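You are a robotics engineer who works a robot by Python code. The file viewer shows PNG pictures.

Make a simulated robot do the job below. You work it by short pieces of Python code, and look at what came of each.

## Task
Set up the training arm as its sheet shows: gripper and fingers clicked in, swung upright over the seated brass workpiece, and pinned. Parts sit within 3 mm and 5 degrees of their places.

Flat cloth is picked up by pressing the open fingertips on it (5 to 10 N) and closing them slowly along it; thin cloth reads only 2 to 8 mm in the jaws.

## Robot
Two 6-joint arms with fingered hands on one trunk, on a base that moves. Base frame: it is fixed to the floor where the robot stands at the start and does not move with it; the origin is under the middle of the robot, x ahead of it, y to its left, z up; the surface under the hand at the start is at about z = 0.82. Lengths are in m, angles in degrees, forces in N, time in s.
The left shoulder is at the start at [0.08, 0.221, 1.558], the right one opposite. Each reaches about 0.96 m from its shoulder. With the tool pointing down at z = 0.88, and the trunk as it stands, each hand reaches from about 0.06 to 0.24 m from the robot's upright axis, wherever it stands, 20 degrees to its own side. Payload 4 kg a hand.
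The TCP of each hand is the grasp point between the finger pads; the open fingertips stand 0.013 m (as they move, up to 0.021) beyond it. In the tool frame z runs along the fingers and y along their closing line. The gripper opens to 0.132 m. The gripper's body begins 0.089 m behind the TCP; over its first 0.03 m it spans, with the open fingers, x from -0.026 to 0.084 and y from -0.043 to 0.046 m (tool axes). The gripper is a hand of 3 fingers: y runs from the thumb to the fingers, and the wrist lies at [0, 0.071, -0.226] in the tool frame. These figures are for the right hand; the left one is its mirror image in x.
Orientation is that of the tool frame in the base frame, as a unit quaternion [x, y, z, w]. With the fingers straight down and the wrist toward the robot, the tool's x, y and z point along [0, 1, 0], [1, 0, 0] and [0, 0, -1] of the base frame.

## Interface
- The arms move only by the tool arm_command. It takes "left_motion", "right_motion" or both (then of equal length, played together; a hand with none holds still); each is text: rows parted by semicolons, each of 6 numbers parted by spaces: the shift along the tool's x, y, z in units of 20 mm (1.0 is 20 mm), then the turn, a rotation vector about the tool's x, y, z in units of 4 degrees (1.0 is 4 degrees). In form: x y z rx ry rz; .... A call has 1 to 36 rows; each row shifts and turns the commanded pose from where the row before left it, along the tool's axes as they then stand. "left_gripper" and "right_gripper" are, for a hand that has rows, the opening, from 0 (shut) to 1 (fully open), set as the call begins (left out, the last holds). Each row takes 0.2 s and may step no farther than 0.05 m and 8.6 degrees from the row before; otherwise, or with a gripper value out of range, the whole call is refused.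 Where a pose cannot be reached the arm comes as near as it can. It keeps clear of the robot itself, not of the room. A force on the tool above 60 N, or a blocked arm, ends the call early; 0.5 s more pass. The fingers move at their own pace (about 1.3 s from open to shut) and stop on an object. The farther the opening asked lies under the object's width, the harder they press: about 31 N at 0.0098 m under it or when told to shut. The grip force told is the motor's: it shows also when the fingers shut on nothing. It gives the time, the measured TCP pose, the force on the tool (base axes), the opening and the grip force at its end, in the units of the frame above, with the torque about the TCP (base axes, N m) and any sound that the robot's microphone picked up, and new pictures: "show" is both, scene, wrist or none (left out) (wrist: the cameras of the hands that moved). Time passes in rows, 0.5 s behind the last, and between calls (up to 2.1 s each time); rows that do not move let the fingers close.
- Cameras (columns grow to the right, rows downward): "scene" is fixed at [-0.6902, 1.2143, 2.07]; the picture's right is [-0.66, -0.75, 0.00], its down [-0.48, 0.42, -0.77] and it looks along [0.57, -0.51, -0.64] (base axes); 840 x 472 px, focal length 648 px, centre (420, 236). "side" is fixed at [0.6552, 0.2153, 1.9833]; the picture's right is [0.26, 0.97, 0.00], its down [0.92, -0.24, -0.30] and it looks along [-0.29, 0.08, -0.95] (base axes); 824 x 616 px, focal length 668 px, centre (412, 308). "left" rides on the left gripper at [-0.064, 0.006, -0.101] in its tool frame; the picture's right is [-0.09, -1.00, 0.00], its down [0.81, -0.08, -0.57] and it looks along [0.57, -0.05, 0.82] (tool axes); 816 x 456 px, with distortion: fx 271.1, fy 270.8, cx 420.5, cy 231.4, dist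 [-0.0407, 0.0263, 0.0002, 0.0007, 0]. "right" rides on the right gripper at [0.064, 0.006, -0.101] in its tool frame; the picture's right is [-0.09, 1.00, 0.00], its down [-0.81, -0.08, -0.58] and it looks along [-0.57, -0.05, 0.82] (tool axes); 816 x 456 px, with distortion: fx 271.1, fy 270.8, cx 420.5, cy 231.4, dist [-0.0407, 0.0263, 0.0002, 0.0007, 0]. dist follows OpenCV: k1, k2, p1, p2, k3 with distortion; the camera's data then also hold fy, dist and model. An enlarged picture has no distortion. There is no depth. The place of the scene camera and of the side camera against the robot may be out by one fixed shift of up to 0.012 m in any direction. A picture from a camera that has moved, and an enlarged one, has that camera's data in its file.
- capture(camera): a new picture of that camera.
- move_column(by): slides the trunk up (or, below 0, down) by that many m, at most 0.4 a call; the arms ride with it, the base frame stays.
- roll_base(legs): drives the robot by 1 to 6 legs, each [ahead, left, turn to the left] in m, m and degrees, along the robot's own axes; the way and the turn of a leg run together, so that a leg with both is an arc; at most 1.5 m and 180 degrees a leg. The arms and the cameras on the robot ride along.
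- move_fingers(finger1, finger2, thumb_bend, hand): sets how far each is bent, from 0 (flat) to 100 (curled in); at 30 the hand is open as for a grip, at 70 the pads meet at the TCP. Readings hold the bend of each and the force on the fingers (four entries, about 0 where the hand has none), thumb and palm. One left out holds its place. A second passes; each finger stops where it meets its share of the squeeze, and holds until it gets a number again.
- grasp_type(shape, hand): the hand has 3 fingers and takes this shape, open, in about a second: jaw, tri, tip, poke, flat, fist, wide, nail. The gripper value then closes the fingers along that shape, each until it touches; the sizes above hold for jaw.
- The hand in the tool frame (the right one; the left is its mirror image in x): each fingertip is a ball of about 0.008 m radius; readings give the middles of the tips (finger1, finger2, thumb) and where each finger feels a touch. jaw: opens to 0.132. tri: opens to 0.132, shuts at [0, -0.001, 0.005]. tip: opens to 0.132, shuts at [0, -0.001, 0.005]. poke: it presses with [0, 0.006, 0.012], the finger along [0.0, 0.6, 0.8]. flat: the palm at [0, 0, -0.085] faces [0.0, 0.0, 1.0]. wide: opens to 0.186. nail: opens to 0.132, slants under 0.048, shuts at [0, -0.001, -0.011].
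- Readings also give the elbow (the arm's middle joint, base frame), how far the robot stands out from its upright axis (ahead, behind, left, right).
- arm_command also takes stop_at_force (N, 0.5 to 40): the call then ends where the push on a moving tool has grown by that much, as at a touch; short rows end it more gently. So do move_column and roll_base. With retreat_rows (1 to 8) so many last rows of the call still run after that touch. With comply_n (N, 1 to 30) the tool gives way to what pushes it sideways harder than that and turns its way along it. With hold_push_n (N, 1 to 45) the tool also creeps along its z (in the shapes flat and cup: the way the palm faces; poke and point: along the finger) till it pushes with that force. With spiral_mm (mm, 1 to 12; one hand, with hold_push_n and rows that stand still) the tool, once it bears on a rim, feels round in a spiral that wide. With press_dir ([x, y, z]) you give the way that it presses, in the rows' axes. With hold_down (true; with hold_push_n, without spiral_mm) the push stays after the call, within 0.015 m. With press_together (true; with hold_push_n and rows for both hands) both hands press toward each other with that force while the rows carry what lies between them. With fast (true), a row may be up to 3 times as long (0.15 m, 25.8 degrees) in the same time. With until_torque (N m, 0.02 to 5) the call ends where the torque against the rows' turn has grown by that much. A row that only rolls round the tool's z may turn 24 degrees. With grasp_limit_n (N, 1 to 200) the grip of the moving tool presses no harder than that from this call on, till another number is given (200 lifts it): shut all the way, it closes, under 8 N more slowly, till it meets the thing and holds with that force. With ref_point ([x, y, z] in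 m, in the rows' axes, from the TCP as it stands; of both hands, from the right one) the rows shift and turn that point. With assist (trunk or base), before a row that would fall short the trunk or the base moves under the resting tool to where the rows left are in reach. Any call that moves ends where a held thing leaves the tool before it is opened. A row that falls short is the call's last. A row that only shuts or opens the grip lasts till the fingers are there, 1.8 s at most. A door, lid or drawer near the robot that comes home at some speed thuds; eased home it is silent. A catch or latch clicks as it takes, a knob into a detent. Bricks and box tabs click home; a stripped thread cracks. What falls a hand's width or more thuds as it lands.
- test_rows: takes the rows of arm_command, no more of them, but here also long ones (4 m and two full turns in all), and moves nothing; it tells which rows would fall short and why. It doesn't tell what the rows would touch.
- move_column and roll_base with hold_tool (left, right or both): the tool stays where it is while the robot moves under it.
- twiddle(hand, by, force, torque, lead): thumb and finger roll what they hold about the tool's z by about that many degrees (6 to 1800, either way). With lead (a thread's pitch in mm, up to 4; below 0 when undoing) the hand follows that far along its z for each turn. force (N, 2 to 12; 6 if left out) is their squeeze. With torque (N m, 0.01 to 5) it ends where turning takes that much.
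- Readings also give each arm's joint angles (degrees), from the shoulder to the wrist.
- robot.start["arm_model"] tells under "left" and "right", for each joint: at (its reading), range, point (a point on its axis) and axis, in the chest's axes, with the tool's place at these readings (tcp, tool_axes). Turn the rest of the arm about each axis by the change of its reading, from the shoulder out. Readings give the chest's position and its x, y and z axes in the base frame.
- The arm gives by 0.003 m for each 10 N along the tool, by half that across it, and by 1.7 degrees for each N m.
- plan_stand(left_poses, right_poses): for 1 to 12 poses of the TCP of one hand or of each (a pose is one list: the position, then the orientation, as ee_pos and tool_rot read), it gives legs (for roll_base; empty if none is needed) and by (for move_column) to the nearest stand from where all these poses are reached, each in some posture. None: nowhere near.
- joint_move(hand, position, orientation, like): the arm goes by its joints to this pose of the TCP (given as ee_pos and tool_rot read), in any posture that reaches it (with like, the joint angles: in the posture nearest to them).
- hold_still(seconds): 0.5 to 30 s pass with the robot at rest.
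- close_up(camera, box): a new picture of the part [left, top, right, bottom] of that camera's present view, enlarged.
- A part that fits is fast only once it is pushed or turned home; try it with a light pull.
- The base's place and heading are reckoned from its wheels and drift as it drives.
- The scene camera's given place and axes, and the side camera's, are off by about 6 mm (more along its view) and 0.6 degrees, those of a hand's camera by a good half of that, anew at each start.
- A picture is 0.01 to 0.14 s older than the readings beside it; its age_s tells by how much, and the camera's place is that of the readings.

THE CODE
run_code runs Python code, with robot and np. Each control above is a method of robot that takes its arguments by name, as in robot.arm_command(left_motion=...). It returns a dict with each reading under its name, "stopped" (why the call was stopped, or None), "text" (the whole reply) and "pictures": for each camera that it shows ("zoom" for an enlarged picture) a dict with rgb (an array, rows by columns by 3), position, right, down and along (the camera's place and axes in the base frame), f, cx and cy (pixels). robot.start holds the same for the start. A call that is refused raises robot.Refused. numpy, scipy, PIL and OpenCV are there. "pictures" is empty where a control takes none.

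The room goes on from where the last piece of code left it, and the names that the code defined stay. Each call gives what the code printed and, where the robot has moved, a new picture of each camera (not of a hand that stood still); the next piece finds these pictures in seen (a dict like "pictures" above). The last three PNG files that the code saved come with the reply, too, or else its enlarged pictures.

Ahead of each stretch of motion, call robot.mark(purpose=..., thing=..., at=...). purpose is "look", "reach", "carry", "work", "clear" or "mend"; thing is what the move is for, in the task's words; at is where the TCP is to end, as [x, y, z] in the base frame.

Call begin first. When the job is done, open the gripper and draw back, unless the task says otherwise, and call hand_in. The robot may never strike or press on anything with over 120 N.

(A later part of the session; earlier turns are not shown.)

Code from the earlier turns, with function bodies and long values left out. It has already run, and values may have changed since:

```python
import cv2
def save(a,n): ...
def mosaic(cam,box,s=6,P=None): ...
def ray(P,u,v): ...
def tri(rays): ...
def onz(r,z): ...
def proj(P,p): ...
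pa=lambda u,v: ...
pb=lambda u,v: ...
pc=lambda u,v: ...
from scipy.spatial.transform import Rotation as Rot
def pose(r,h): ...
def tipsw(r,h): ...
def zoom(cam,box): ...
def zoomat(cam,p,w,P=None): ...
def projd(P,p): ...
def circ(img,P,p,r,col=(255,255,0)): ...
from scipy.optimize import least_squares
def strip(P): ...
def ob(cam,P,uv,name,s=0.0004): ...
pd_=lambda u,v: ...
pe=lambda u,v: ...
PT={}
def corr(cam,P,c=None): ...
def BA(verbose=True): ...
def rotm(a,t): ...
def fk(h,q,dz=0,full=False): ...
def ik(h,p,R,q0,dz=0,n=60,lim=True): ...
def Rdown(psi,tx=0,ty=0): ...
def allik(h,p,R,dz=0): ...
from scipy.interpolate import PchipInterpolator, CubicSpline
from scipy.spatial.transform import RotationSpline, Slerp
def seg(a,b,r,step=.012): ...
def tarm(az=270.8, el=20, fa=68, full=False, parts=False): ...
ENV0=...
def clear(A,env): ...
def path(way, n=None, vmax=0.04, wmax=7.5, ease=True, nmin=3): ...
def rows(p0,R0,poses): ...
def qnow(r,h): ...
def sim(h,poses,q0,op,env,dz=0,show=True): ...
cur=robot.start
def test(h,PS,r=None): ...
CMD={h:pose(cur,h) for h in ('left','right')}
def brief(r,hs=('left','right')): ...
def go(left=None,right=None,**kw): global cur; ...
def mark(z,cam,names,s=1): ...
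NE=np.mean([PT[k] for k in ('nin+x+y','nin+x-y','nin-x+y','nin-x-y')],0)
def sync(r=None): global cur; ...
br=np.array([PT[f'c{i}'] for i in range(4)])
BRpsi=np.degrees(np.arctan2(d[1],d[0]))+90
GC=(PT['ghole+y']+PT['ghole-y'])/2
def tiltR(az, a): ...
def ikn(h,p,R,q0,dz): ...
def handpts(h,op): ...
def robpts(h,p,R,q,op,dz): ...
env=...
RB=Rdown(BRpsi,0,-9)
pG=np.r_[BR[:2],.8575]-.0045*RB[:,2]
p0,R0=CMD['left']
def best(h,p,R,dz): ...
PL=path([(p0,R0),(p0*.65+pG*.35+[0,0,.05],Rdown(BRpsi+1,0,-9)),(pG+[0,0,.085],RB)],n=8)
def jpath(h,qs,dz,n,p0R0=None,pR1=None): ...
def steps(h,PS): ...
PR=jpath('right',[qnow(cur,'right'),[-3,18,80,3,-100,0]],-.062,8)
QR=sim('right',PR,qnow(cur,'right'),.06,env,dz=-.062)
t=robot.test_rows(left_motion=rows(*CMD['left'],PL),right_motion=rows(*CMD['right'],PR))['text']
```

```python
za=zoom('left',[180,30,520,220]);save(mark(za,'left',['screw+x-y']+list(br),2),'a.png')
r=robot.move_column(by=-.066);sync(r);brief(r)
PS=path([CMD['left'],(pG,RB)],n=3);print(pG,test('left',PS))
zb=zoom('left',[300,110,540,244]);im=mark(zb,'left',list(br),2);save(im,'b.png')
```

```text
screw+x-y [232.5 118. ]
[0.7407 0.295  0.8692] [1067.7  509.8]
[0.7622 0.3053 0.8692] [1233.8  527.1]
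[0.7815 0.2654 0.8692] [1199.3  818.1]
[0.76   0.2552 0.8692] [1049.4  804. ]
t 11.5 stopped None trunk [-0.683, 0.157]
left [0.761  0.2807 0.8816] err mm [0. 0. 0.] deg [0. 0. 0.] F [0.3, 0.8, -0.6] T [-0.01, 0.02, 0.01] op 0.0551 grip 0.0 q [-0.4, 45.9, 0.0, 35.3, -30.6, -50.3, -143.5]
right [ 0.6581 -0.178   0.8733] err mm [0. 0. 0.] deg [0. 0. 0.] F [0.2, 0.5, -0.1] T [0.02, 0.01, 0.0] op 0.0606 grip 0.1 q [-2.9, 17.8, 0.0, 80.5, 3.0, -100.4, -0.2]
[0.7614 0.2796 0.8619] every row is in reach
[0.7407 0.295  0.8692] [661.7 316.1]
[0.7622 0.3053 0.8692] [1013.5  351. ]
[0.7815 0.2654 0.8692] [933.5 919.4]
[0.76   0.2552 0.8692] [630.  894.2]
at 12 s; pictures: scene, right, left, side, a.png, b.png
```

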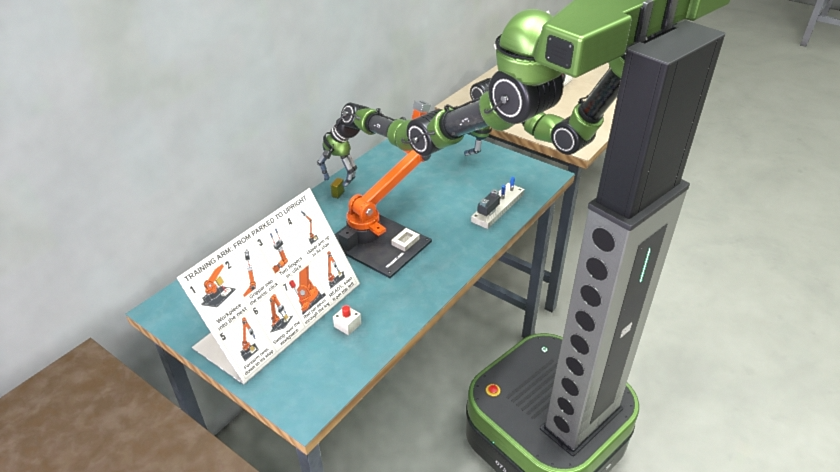

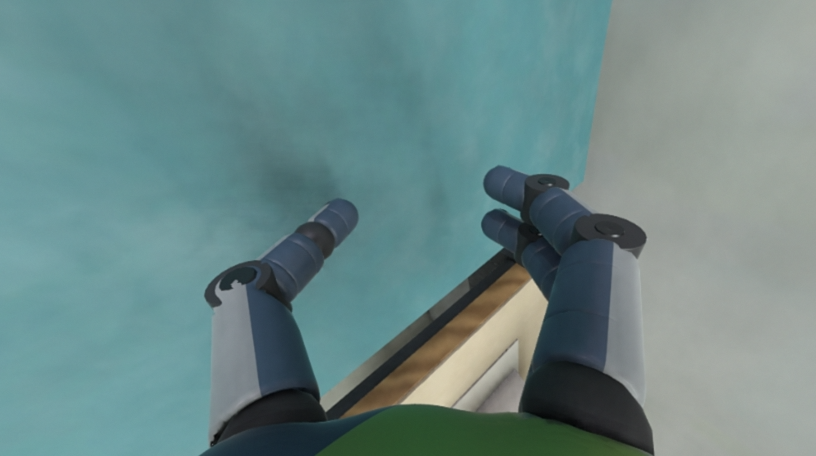

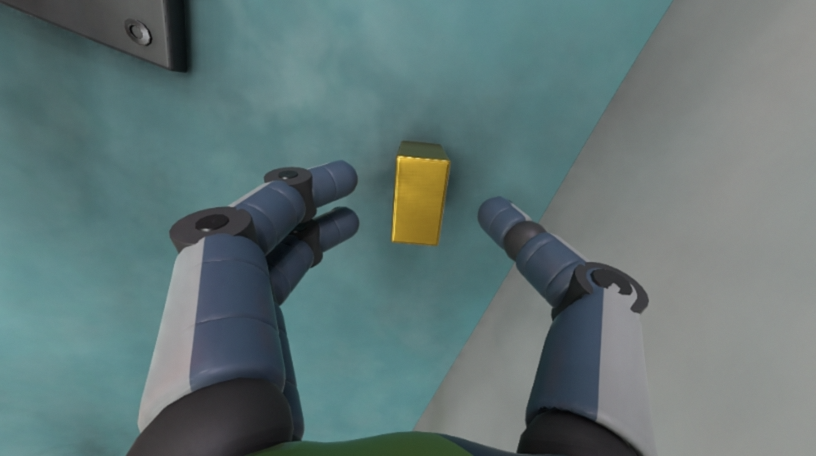

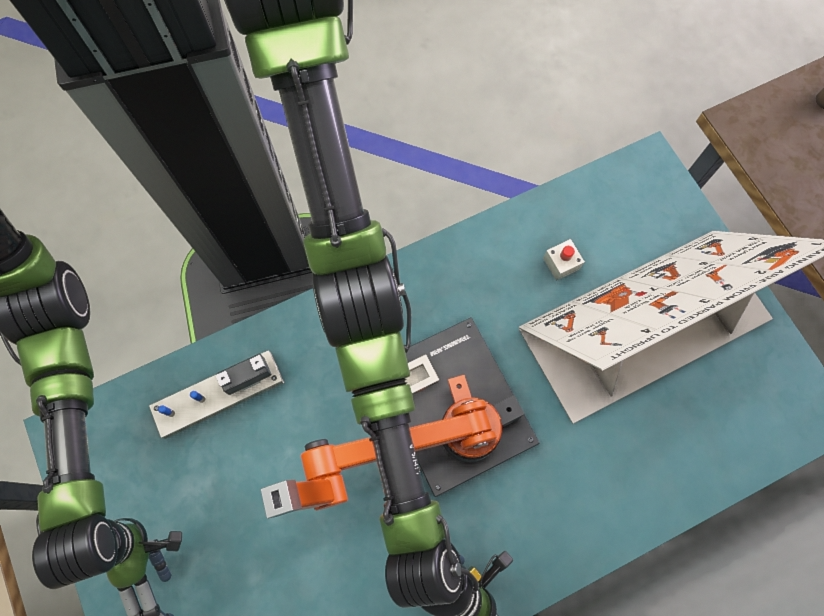

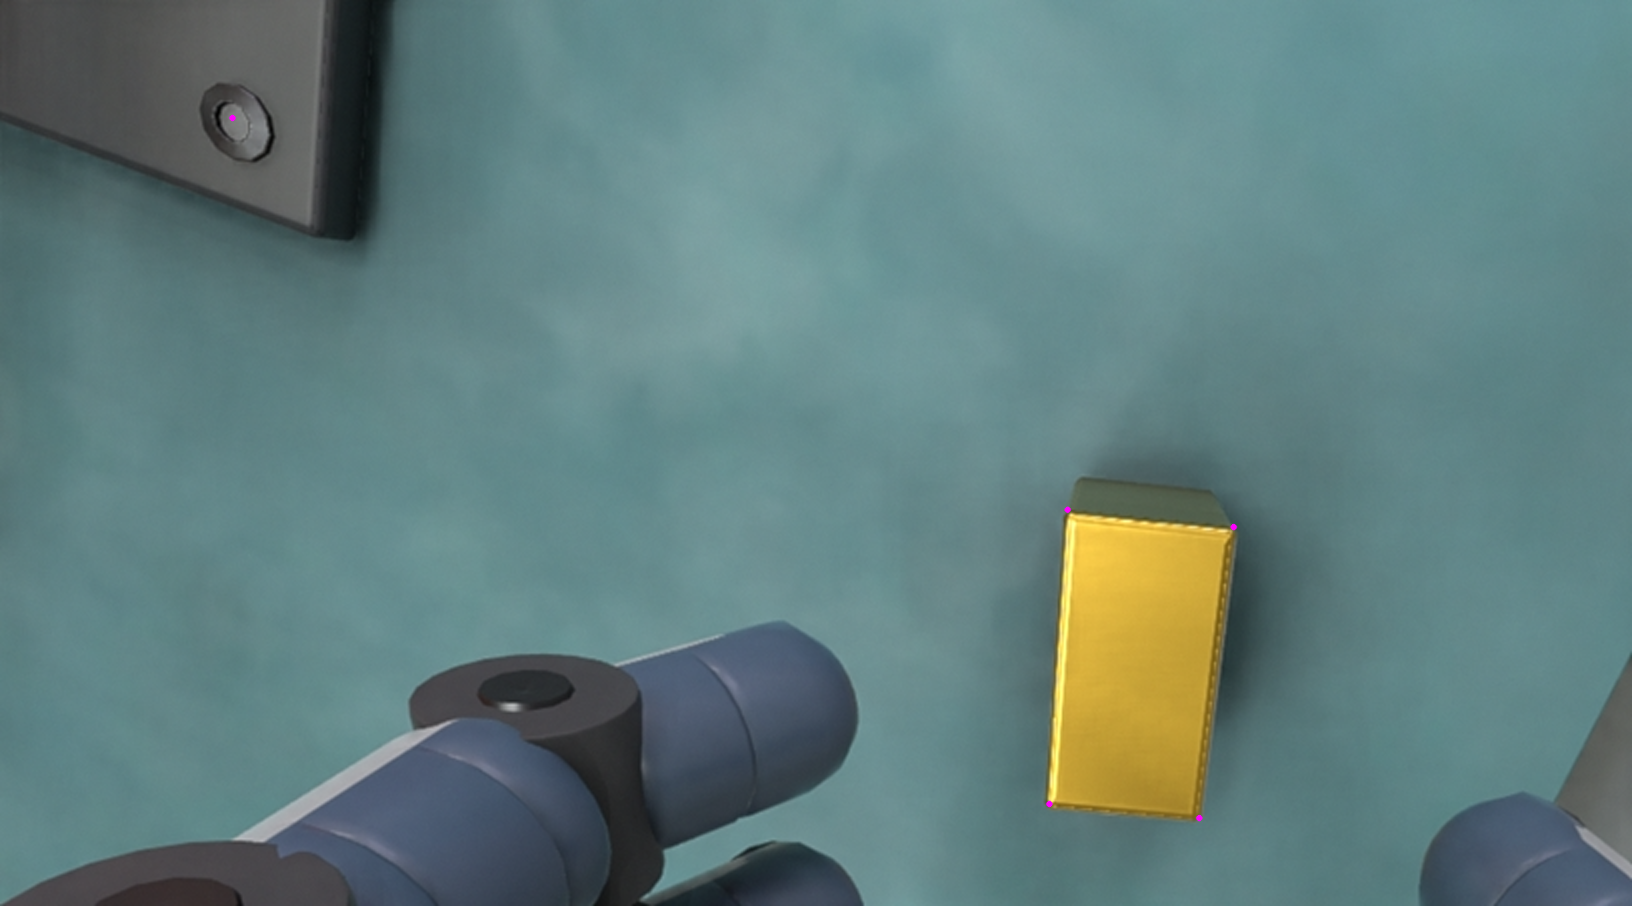

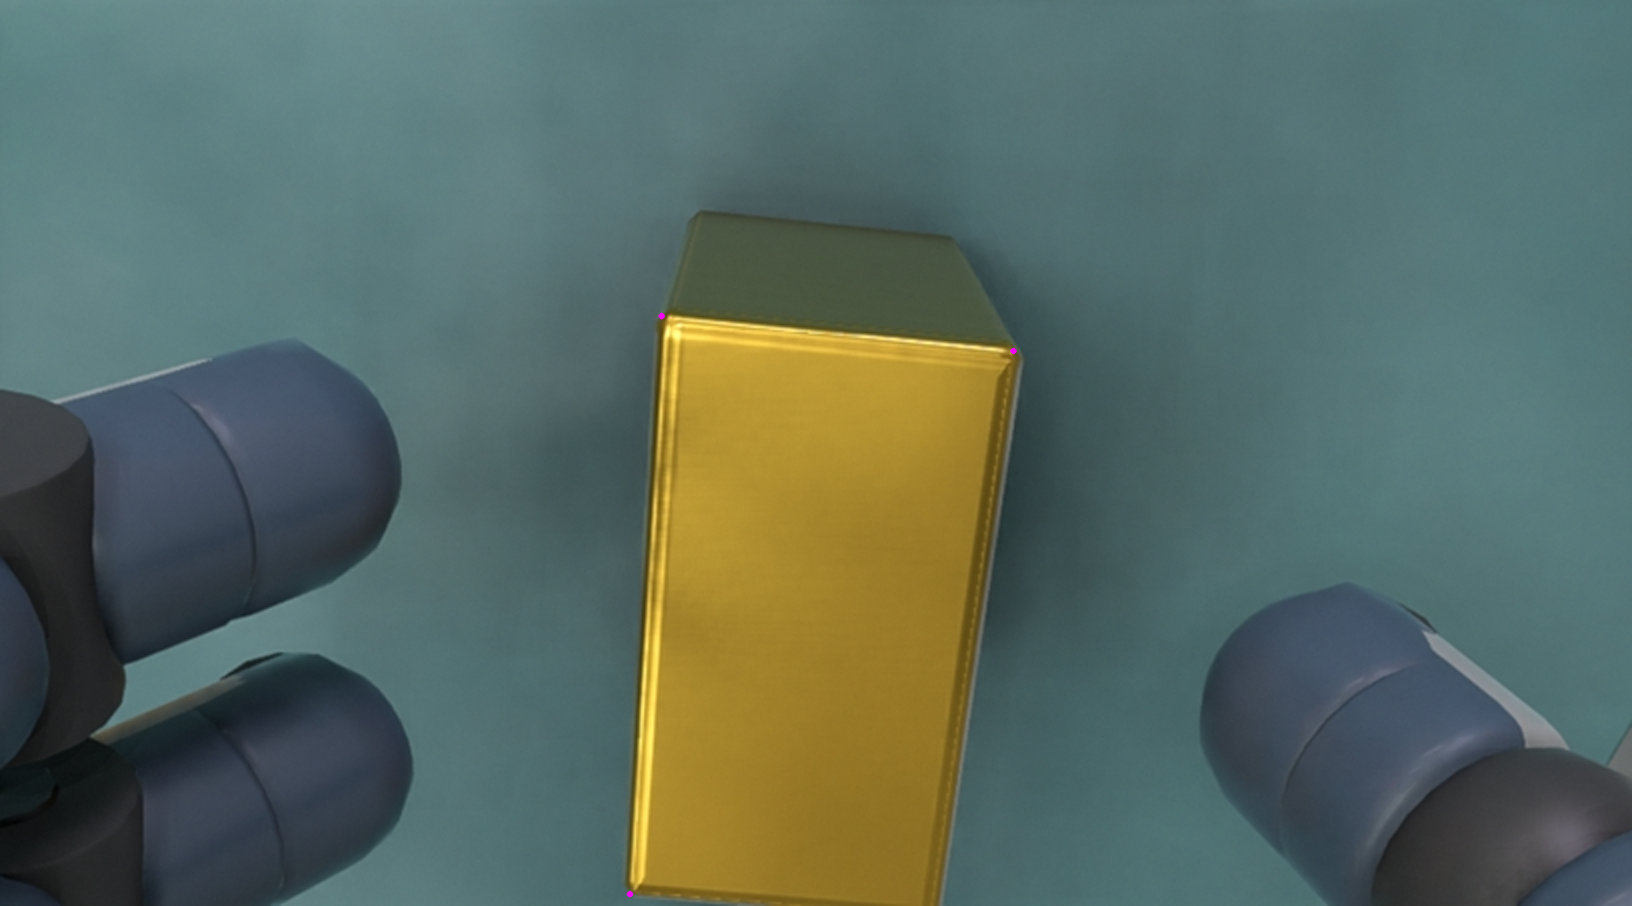

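```python
r=go(left=PS)
r=go(left=[CMD['left']],left_gripper=0)
print(r['left_fingertips'],r['left_finger forces'],r['left_bend'])
zb=zoom('left',[300,130,540,290]);save(mark(zb,'left',list(br),1),'b.png')
```

```text
t 13.6 stopped None trunk [-0.683, 0.157]
left [0.7605 0.2801 0.863 ] err mm [-0.9  0.5  1.1] deg [0.19 0.22 0.01] F [-0.2, 0.9, 0.2] T [-0.02, -0.03, 0.03] op 0.0551 grip 0.0 q [-0.6, 49.7, 0.0, 24.5, -34.2, -45.0, -138.5]
  > left joints allow a turn about the tool's z of: [20.0, 0.0]
t 15.7 stopped None trunk [-0.683, 0.157]
left [0.7609 0.2789 0.8637] err mm [-0.5 -0.7  1.8] deg [0.25 0.32 0.02] F [0.8, -0.4, 0.3] T [-0.01, 0.07, 0.02] op 0.0209 grip 30.8 q [-0.5, 50.1, 0.0, 23.8, -34.3, -44.8, -138.3]
  > left joints allow a turn about the tool's z of: [20.0, 0.0]
[[-0.0118, 0.0177, 0.0048], [0.0122, 0.0168, 0.0054], [-0.0003, -0.0177, 0.0027]] [14.7, 14.6, 0.0, 0.0, 28.7, 0.0] [64.0, 64.0, 64.0]
[0.7407 0.295  0.8692] [344.3  84. ]
[0.7622 0.3053 0.8692] [515.2 101.3]
[0.7815 0.2654 0.8692] [473.3 371.2]
[0.76   0.2552 0.8692] [328.5 359. ]
at 16 s; pictures: scene, left, side, b.png
```

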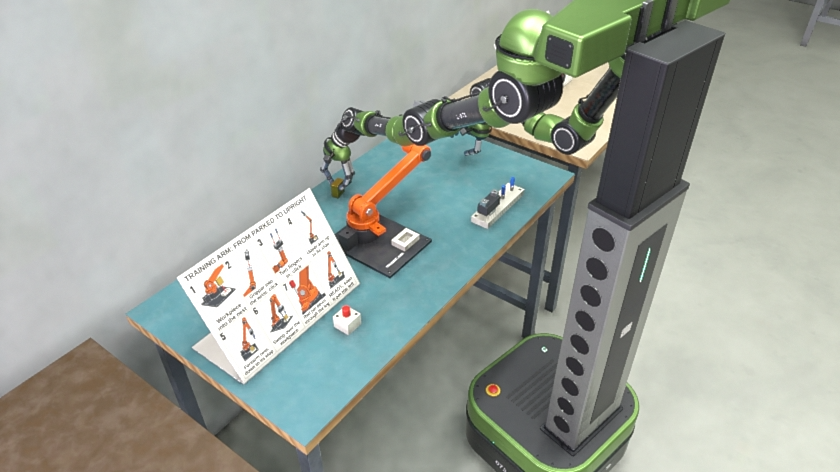

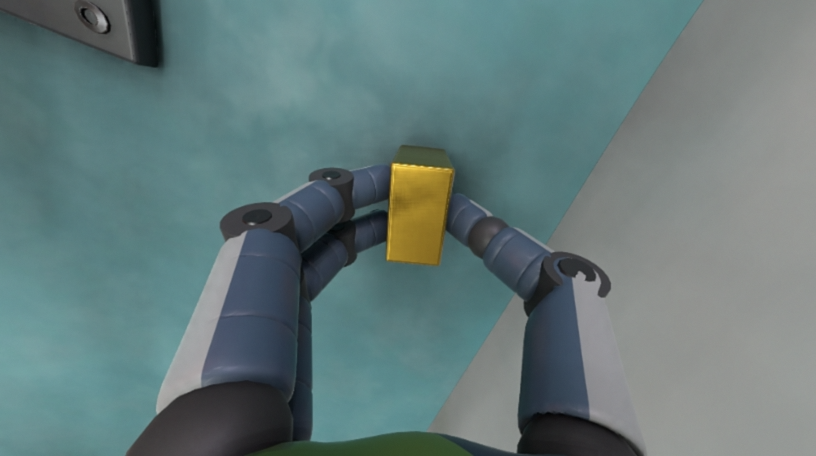

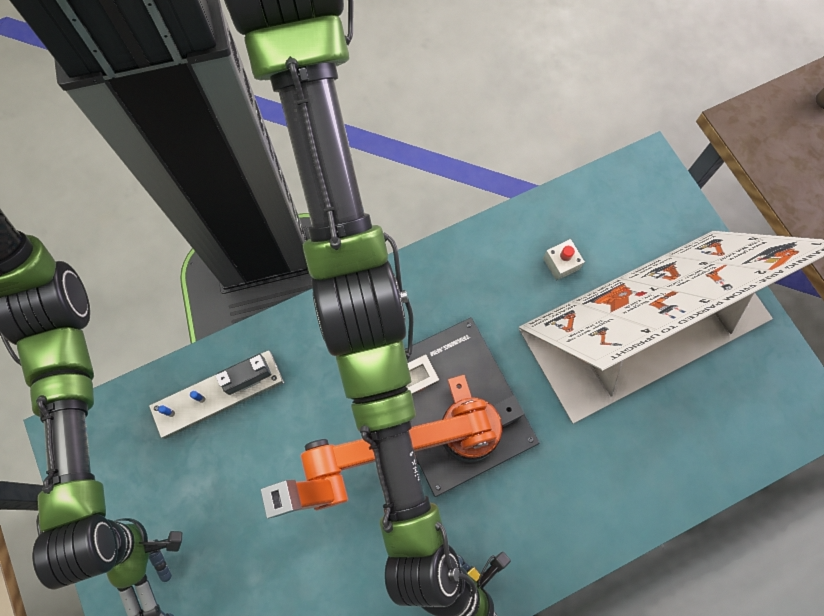

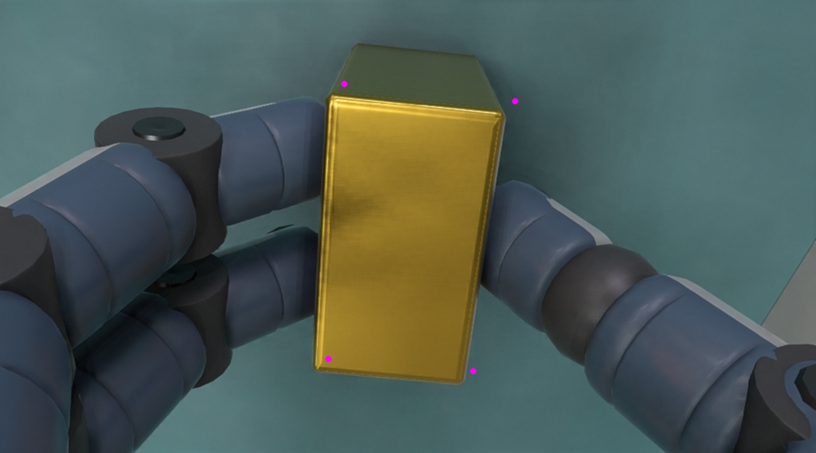

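```python
robot.mark(purpose='carry',thing='brass workpiece',at=[round(float(NE[0]),4),round(float(NE[1]),4),0.876])
r=robot.move_column(by=.155);sync(r);brief(r);DZ=.029-r['trunk travel left (down, up)'][1]
zb=zoom('left',[330,130,510,280]);save(cv2.resize(zb['rgb'],None,fx=2,fy=2,interpolation=cv2.INTER_CUBIC),'b.png')
Pc=robot.capture(camera='scene')['pictures']['scene'];zs=zoomat('scene',CMD['left'][0]-[0,0,.015],70,Pc);save(zs['rgb'],'a.png')
```

```text
t 18.4 stopped None trunk [-0.838, 0.002]
left [0.7622 0.2783 1.0159] err mm [0. 0. 0.] deg [0. 0. 0.] F [-0.3, -0.4, -4.3] T [-0.05, 0.02, -0.02] op 0.0211 grip 30.8 q [-0.5, 49.2, 0.0, 25.7, -33.8, -45.5, -139.1]
right [ 0.6599 -0.178   1.0277] err mm [0. 0. 0.] deg [0. 0. 0.] F [-0.6, 0.6, 0.3] T [-0.02, 0.0, -0.01] op 0.0606 grip 0.1 q [-3.0, 17.8, 0.0, 80.6, 3.0, -100.4, -0.2]
at 18 s; pictures: scene, right, left, side, b.png, a.png
```

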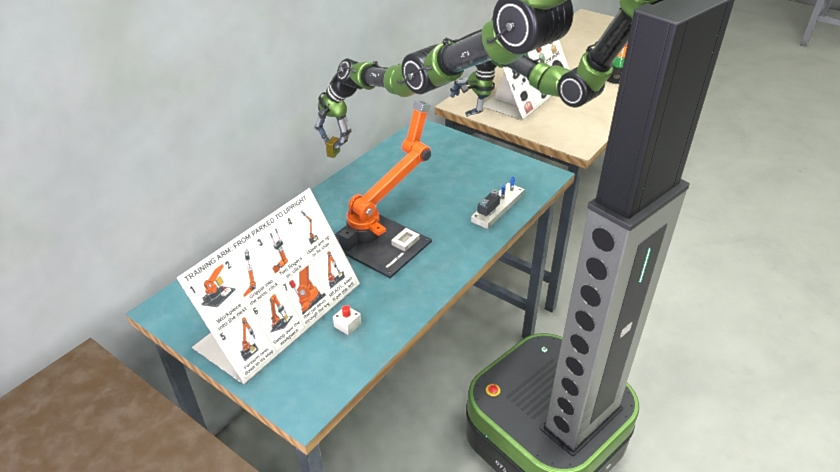

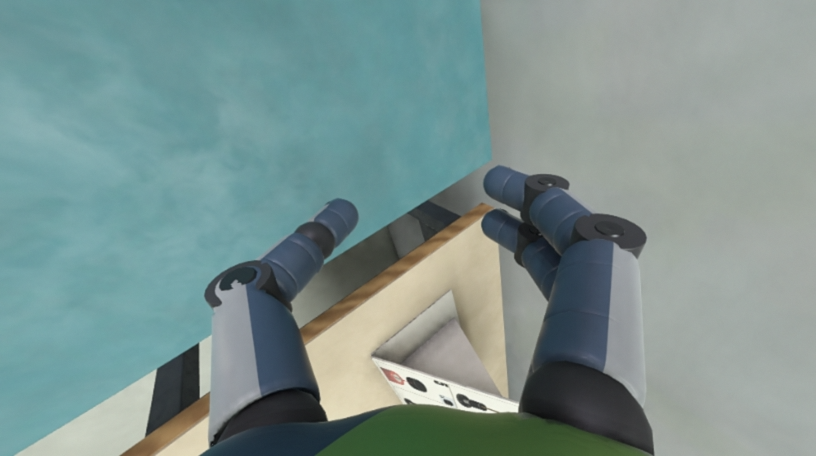

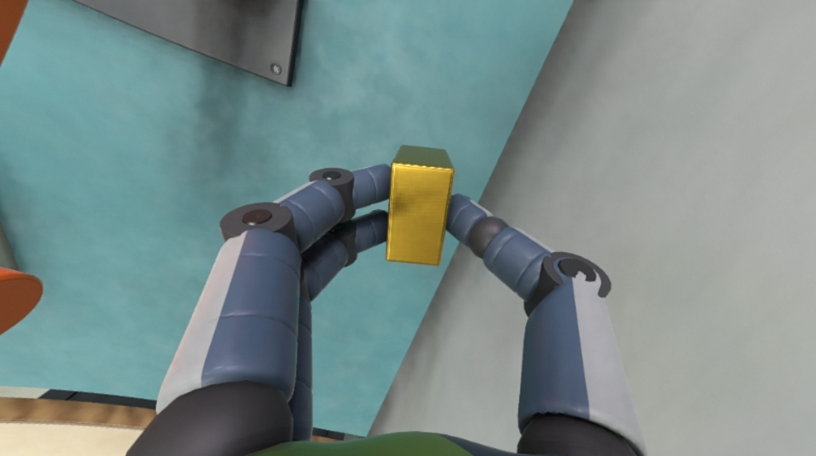

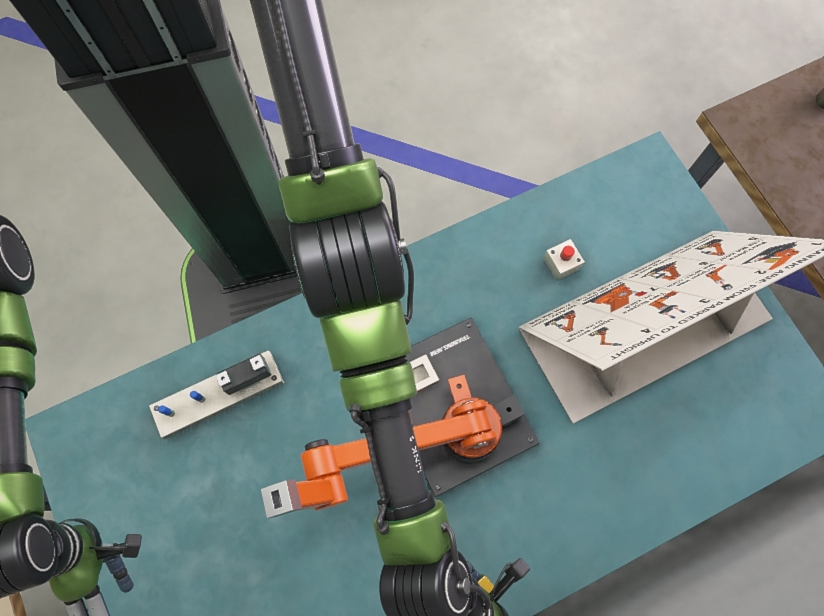

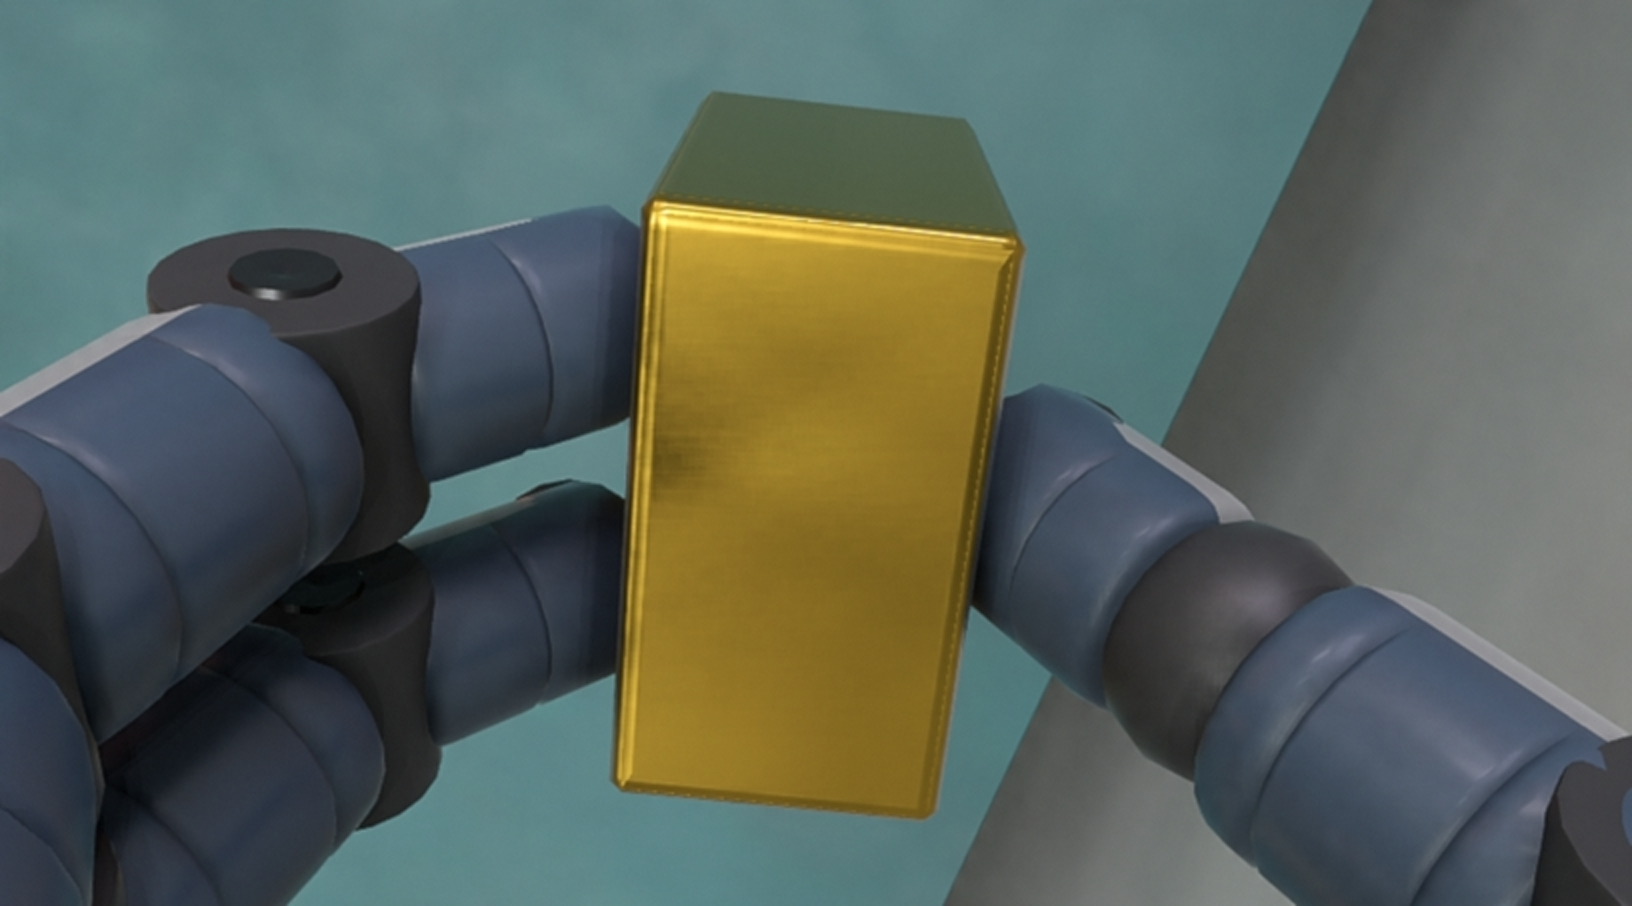

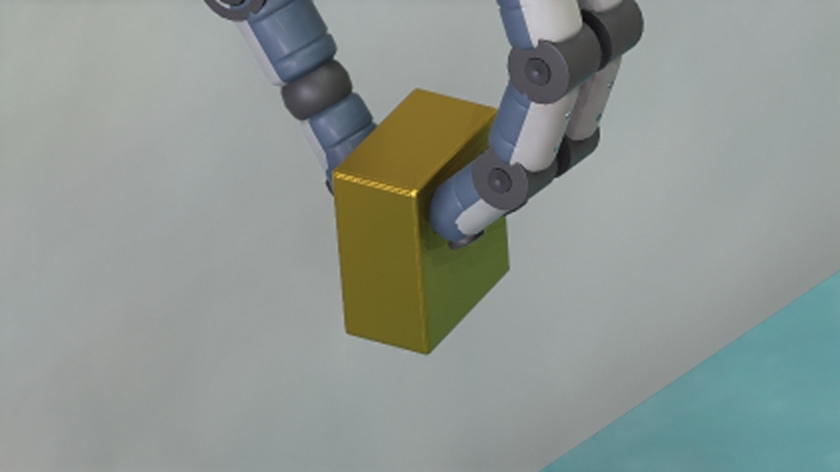

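```python
def fitpose(obs,p,R,prior=None):
    # obs: (camera data, pixel, point in the part's frame, sigma)
    rs=[ray(P,*uv) for P,uv,X,s in obs]
    def f(x):
        Rr=Rot.from_rotvec(x[3:]).as_matrix()@R
        r=[np.cross(p+x[:3]+Rr@np.array(o[2])-a,d)/o[3] for o,(a,d) in zip(obs,rs)]
        if prior: r+=[x[:3]/prior[0],x[3:]/np.radians(prior[1])]
        return np.concatenate(r)
    s=least_squares(f,np.zeros(6),x_scale=.001);x=s.x
    print('res mm',np.round([np.linalg.norm(e)*o[3]*1000 for e,o in zip(f(x).reshape(-1,3),obs)],2))
    return p+x[:3],Rot.from_rotvec(x[3:]).as_matrix()@R
Rz=lambda a:Rot.from_euler('z',a,degrees=True).as_matrix()
a,b,H=.0118,.0218,.0475
QLc=corr('left',zb);QS=corr('scene',zs)
o1=[(QLc,np.array(uv)/2,X,.0002) for uv,X in (((645,201),(-a,b,H)),((1024,241),(a,b,H)),((934,820),(a,-b,H)),((613,788),(-a,-b,H)),((712,92),(-a,b,.0005)),((968,119),(a,b,.0005)))]
o2=[(QS,uv,X,.0008) for uv,X in (((333,174),(a,b,H)),((416,195),(-a,b,H)),((417,88),(a,-b,H)),((346,333),(a,b,.0005)),((428,354),(-a,b,.0005)),((510,268),(-a,-b,.0005)))]
pt,Rt=CMD['left']
for o in (o1,o2,o1+o2):
    pb_,Rb_=fitpose(o,pt-[0,0,.042],Rz(26));print(pb_,Rot.from_matrix(Rb_).as_euler('xyz',degrees=True))
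inh=(Rt.T@(pb_-pt),Rt.T@Rb_);print(inh[0])
def tool_for(p,R,inh):
    Rt=R@inh[1].T;return p-Rt@inh[0],Rt
d=PT['nest+x+y']-PT['nest+x-y']+PT['nest-x+y']-PT['nest-x-y'];NAZ=np.degrees(np.arctan2(d[1],d[0]))-90
NE=np.mean([PT[k] for k in ('nin+x+y','nin+x-y','nin-x+y','nin-x-y')],0);print(NE,NAZ)
pN,RN=tool_for(NE+[0,0,.014],Rz(NAZ),inh)
Rm=Slerp([0,1],Rot.from_matrix([Rt,RN]))
way=[(pt,Rt),(np.array([.62,.282,1.055]),Rm(.4).as_matrix()),(np.array([.50,.282,1.052]),Rm(.75).as_matrix()),(np.array([.428,.281,.985]),Rm(.97).as_matrix()),(pN,RN)]
PS=path(way,vmax=.036)
env={**ENV0,**tarm(fa=70)}
Q=sim('left',PS,qnow(cur,'left'),.021,env,dz=DZ)
for p,R in PS:
    c=p+R@inh[0]+[0,0,.012];cl=clear(seg(c-[0,.012,0],c+[0,.012,0],.018),env);print(round(min(cl.values())*1000),end=' ')
print(test('left',PS))
```

```text
res mm [0.19 0.2  0.23 0.25 0.34 0.35]
[0.762  0.2811 0.9792] [ 0.1908 -1.8002 25.5203]
res mm [0.18 0.13 0.19 0.17 0.12 0.1 ]
[0.7267 0.3037 1.0024] [-0.0416 -1.6909 25.5638]
res mm [0.35 0.34 0.57 0.48 0.28 0.24 1.43 1.3  0.3  2.22 2.08 1.55]
[0.7621 0.2809 0.9779] [ 0.3222 -1.7293 25.4788]
[ 0.0038 -0.0011  0.0379]
[0.4196 0.283  0.8499] 11.501637491632309
0 [0.751 0.279 1.021] [   0   45   34  -31  -49 -143] err 0.0 fa 130
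1 [0.727 0.28  1.031] [   0   37   50  -27  -56 -149] err 0.0 elb 122
2 [0.695 0.281 1.042] [   0   30   65  -25  -62 -155] err 0.0 elb 113
3 [0.661 0.282 1.051] [   0   24   76  -23  -66 -159] err 0.0 ua 105
4 [0.627 0.282 1.055] [   0   18   85  -21  -69 -162] err 0.0 ua 85
5 [0.593 0.282 1.055] [   1   13   93  -20  -70 -164] err 0.0 ua 64
6 [0.558 0.282 1.054] [   1    7   99  -18  -71 -166] err 0.0 ua 53
7 [0.524 0.282 1.053] [   1    2  106  -17  -72 -168] err 0.0 ua 56
8 [0.49  0.282 1.05 ] [   2   -3  111  -16  -72 -170] err 0.0 ua 62
9 [0.46  0.282 1.032] [   2   -8  113  -15  -68 -171] err 0.0 ua 61
10 [0.437 0.281 1.006] [   2  -12  112  -15  -64 -170] err 0.0 ua 58
11 [0.426 0.281 0.974] [   2  -14  109  -15  -58 -170] err 0.0 ua 44
12 [0.422 0.281 0.94 ] [   2  -14  103  -16  -53 -168] err 0.0 ua 26
13 [0.42  0.281 0.914] [   2  -14   98  -17  -48 -167] err 0.0 ua 21
14 [0.42  0.281 0.902] [   2  -14   96  -18  -47 -166] err 0.0 ua 22
164 146 123 101 76 50 31 28 39 51 56 54 36 31 31 every row is in reach
at 18 s; pictures: scene, side
```

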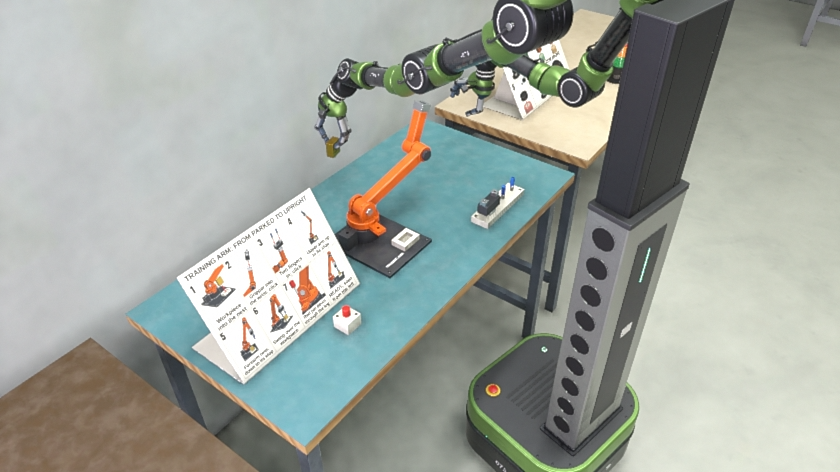

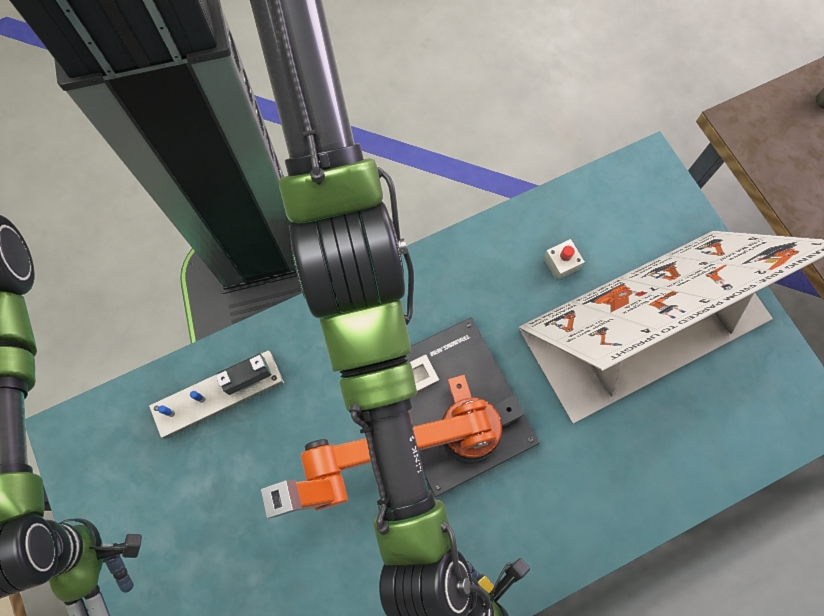

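```python
way=[(pt,Rt),(np.array([.62,.282,1.055]),Rm(.3).as_matrix()),(np.array([.50,.282,1.052]),Rm(.6).as_matrix()),(np.array([.428,.281,.985]),Rm(.87).as_matrix()),(pN,RN)]
PS=path(way,vmax=.036);print(test('left',PS))
r=go(left=PS)
zb=zoom('left',[290,80,560,290]);zs=zoom('scene',[365,212,445,257])
def held(inh,h,X): p,R=pose(cur,h);return p+R@(inh[0]+inh[1]@np.array(X))
bc=[held(inh,'left',(sx*a,sy*b,z)) for z in (0,H) for sx in (-1,1) for sy in (1,-1)]
nn=[k for k in PT if k.startswith(('nin','nest'))]
save(mark(zb,'left',nn+bc,2),'b.png');save(mark(zs,'scene',nn+bc,2),'a.png')
```

```text
every row is in reach
t 22.7 stopped None trunk [-0.838, 0.002]
left [0.4186 0.2817 0.9032] err mm [-1.5  0.8  1.2] deg [ 0.03  0.16 -0.04] F [-0.4, -0.2, -4.6] T [-0.02, 0.01, 0.0] op 0.0205 grip 31.1 q [2.6, -13.8, 0.0, 96.0, -17.5, -46.4, -166.2]
  > left joints allow a turn about the tool's z of: [0.0, -120.0]
nest+x+y [1028.6  203.9]
nest+x-y [945.6 670.5]
nest-x+y [650.3 157.2]
nest-x-y [632.4 635. ]
nin+x+y [927.7 283.1]
nin+x-y [879.5 588.3]
nin-x+y [730.4 258.4]
nin-x-y [704.1 567.6]
[0.4021 0.3028 0.8652] [721.7 275. ]
[0.4107 0.2601 0.8651] [699.8 595.7]
[0.4252 0.3075 0.8651] [909.8 295. ]
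[0.4339 0.2648 0.8651] [866.  612.1]
[0.4022 0.3028 0.9127] [680.2 352.3]
[0.4109 0.2601 0.9126] [657.1 775.1]
[0.4253 0.3075 0.9126] [947.8 380.3]
[0.434  0.2648 0.9126] [882.5 796.3]
nest+x+y [556.7 589.9]
nest+x-y [864.5 337. ]
nest-x+y [839.6 733.6]
nest-x-y [1141.9  473.2]
nin+x+y [673.7 580. ]
nin+x-y [877.3 415.7]
nin-x+y [825.5 657.3]
nin-x-y [1028.1  490.8]
[0.4021 0.3028 0.8652] [823.8 572.8]
[0.4107 0.2601 0.8651] [1015.   411.9]
[0.4252 0.3075 0.8651] [689.5 507.9]
[0.4339 0.2648 0.8651] [881.5 348.9]
[0.4022 0.3028 0.9127] [816.7 304.6]
[0.4109 0.2601 0.9126] [1011.1  145. ]
[0.4253 0.3075 0.9126] [680.3 240.2]
[0.434  0.2648 0.9126] [875.5  82.5]
at 23 s; pictures: scene, left, side, b.png, a.png
```

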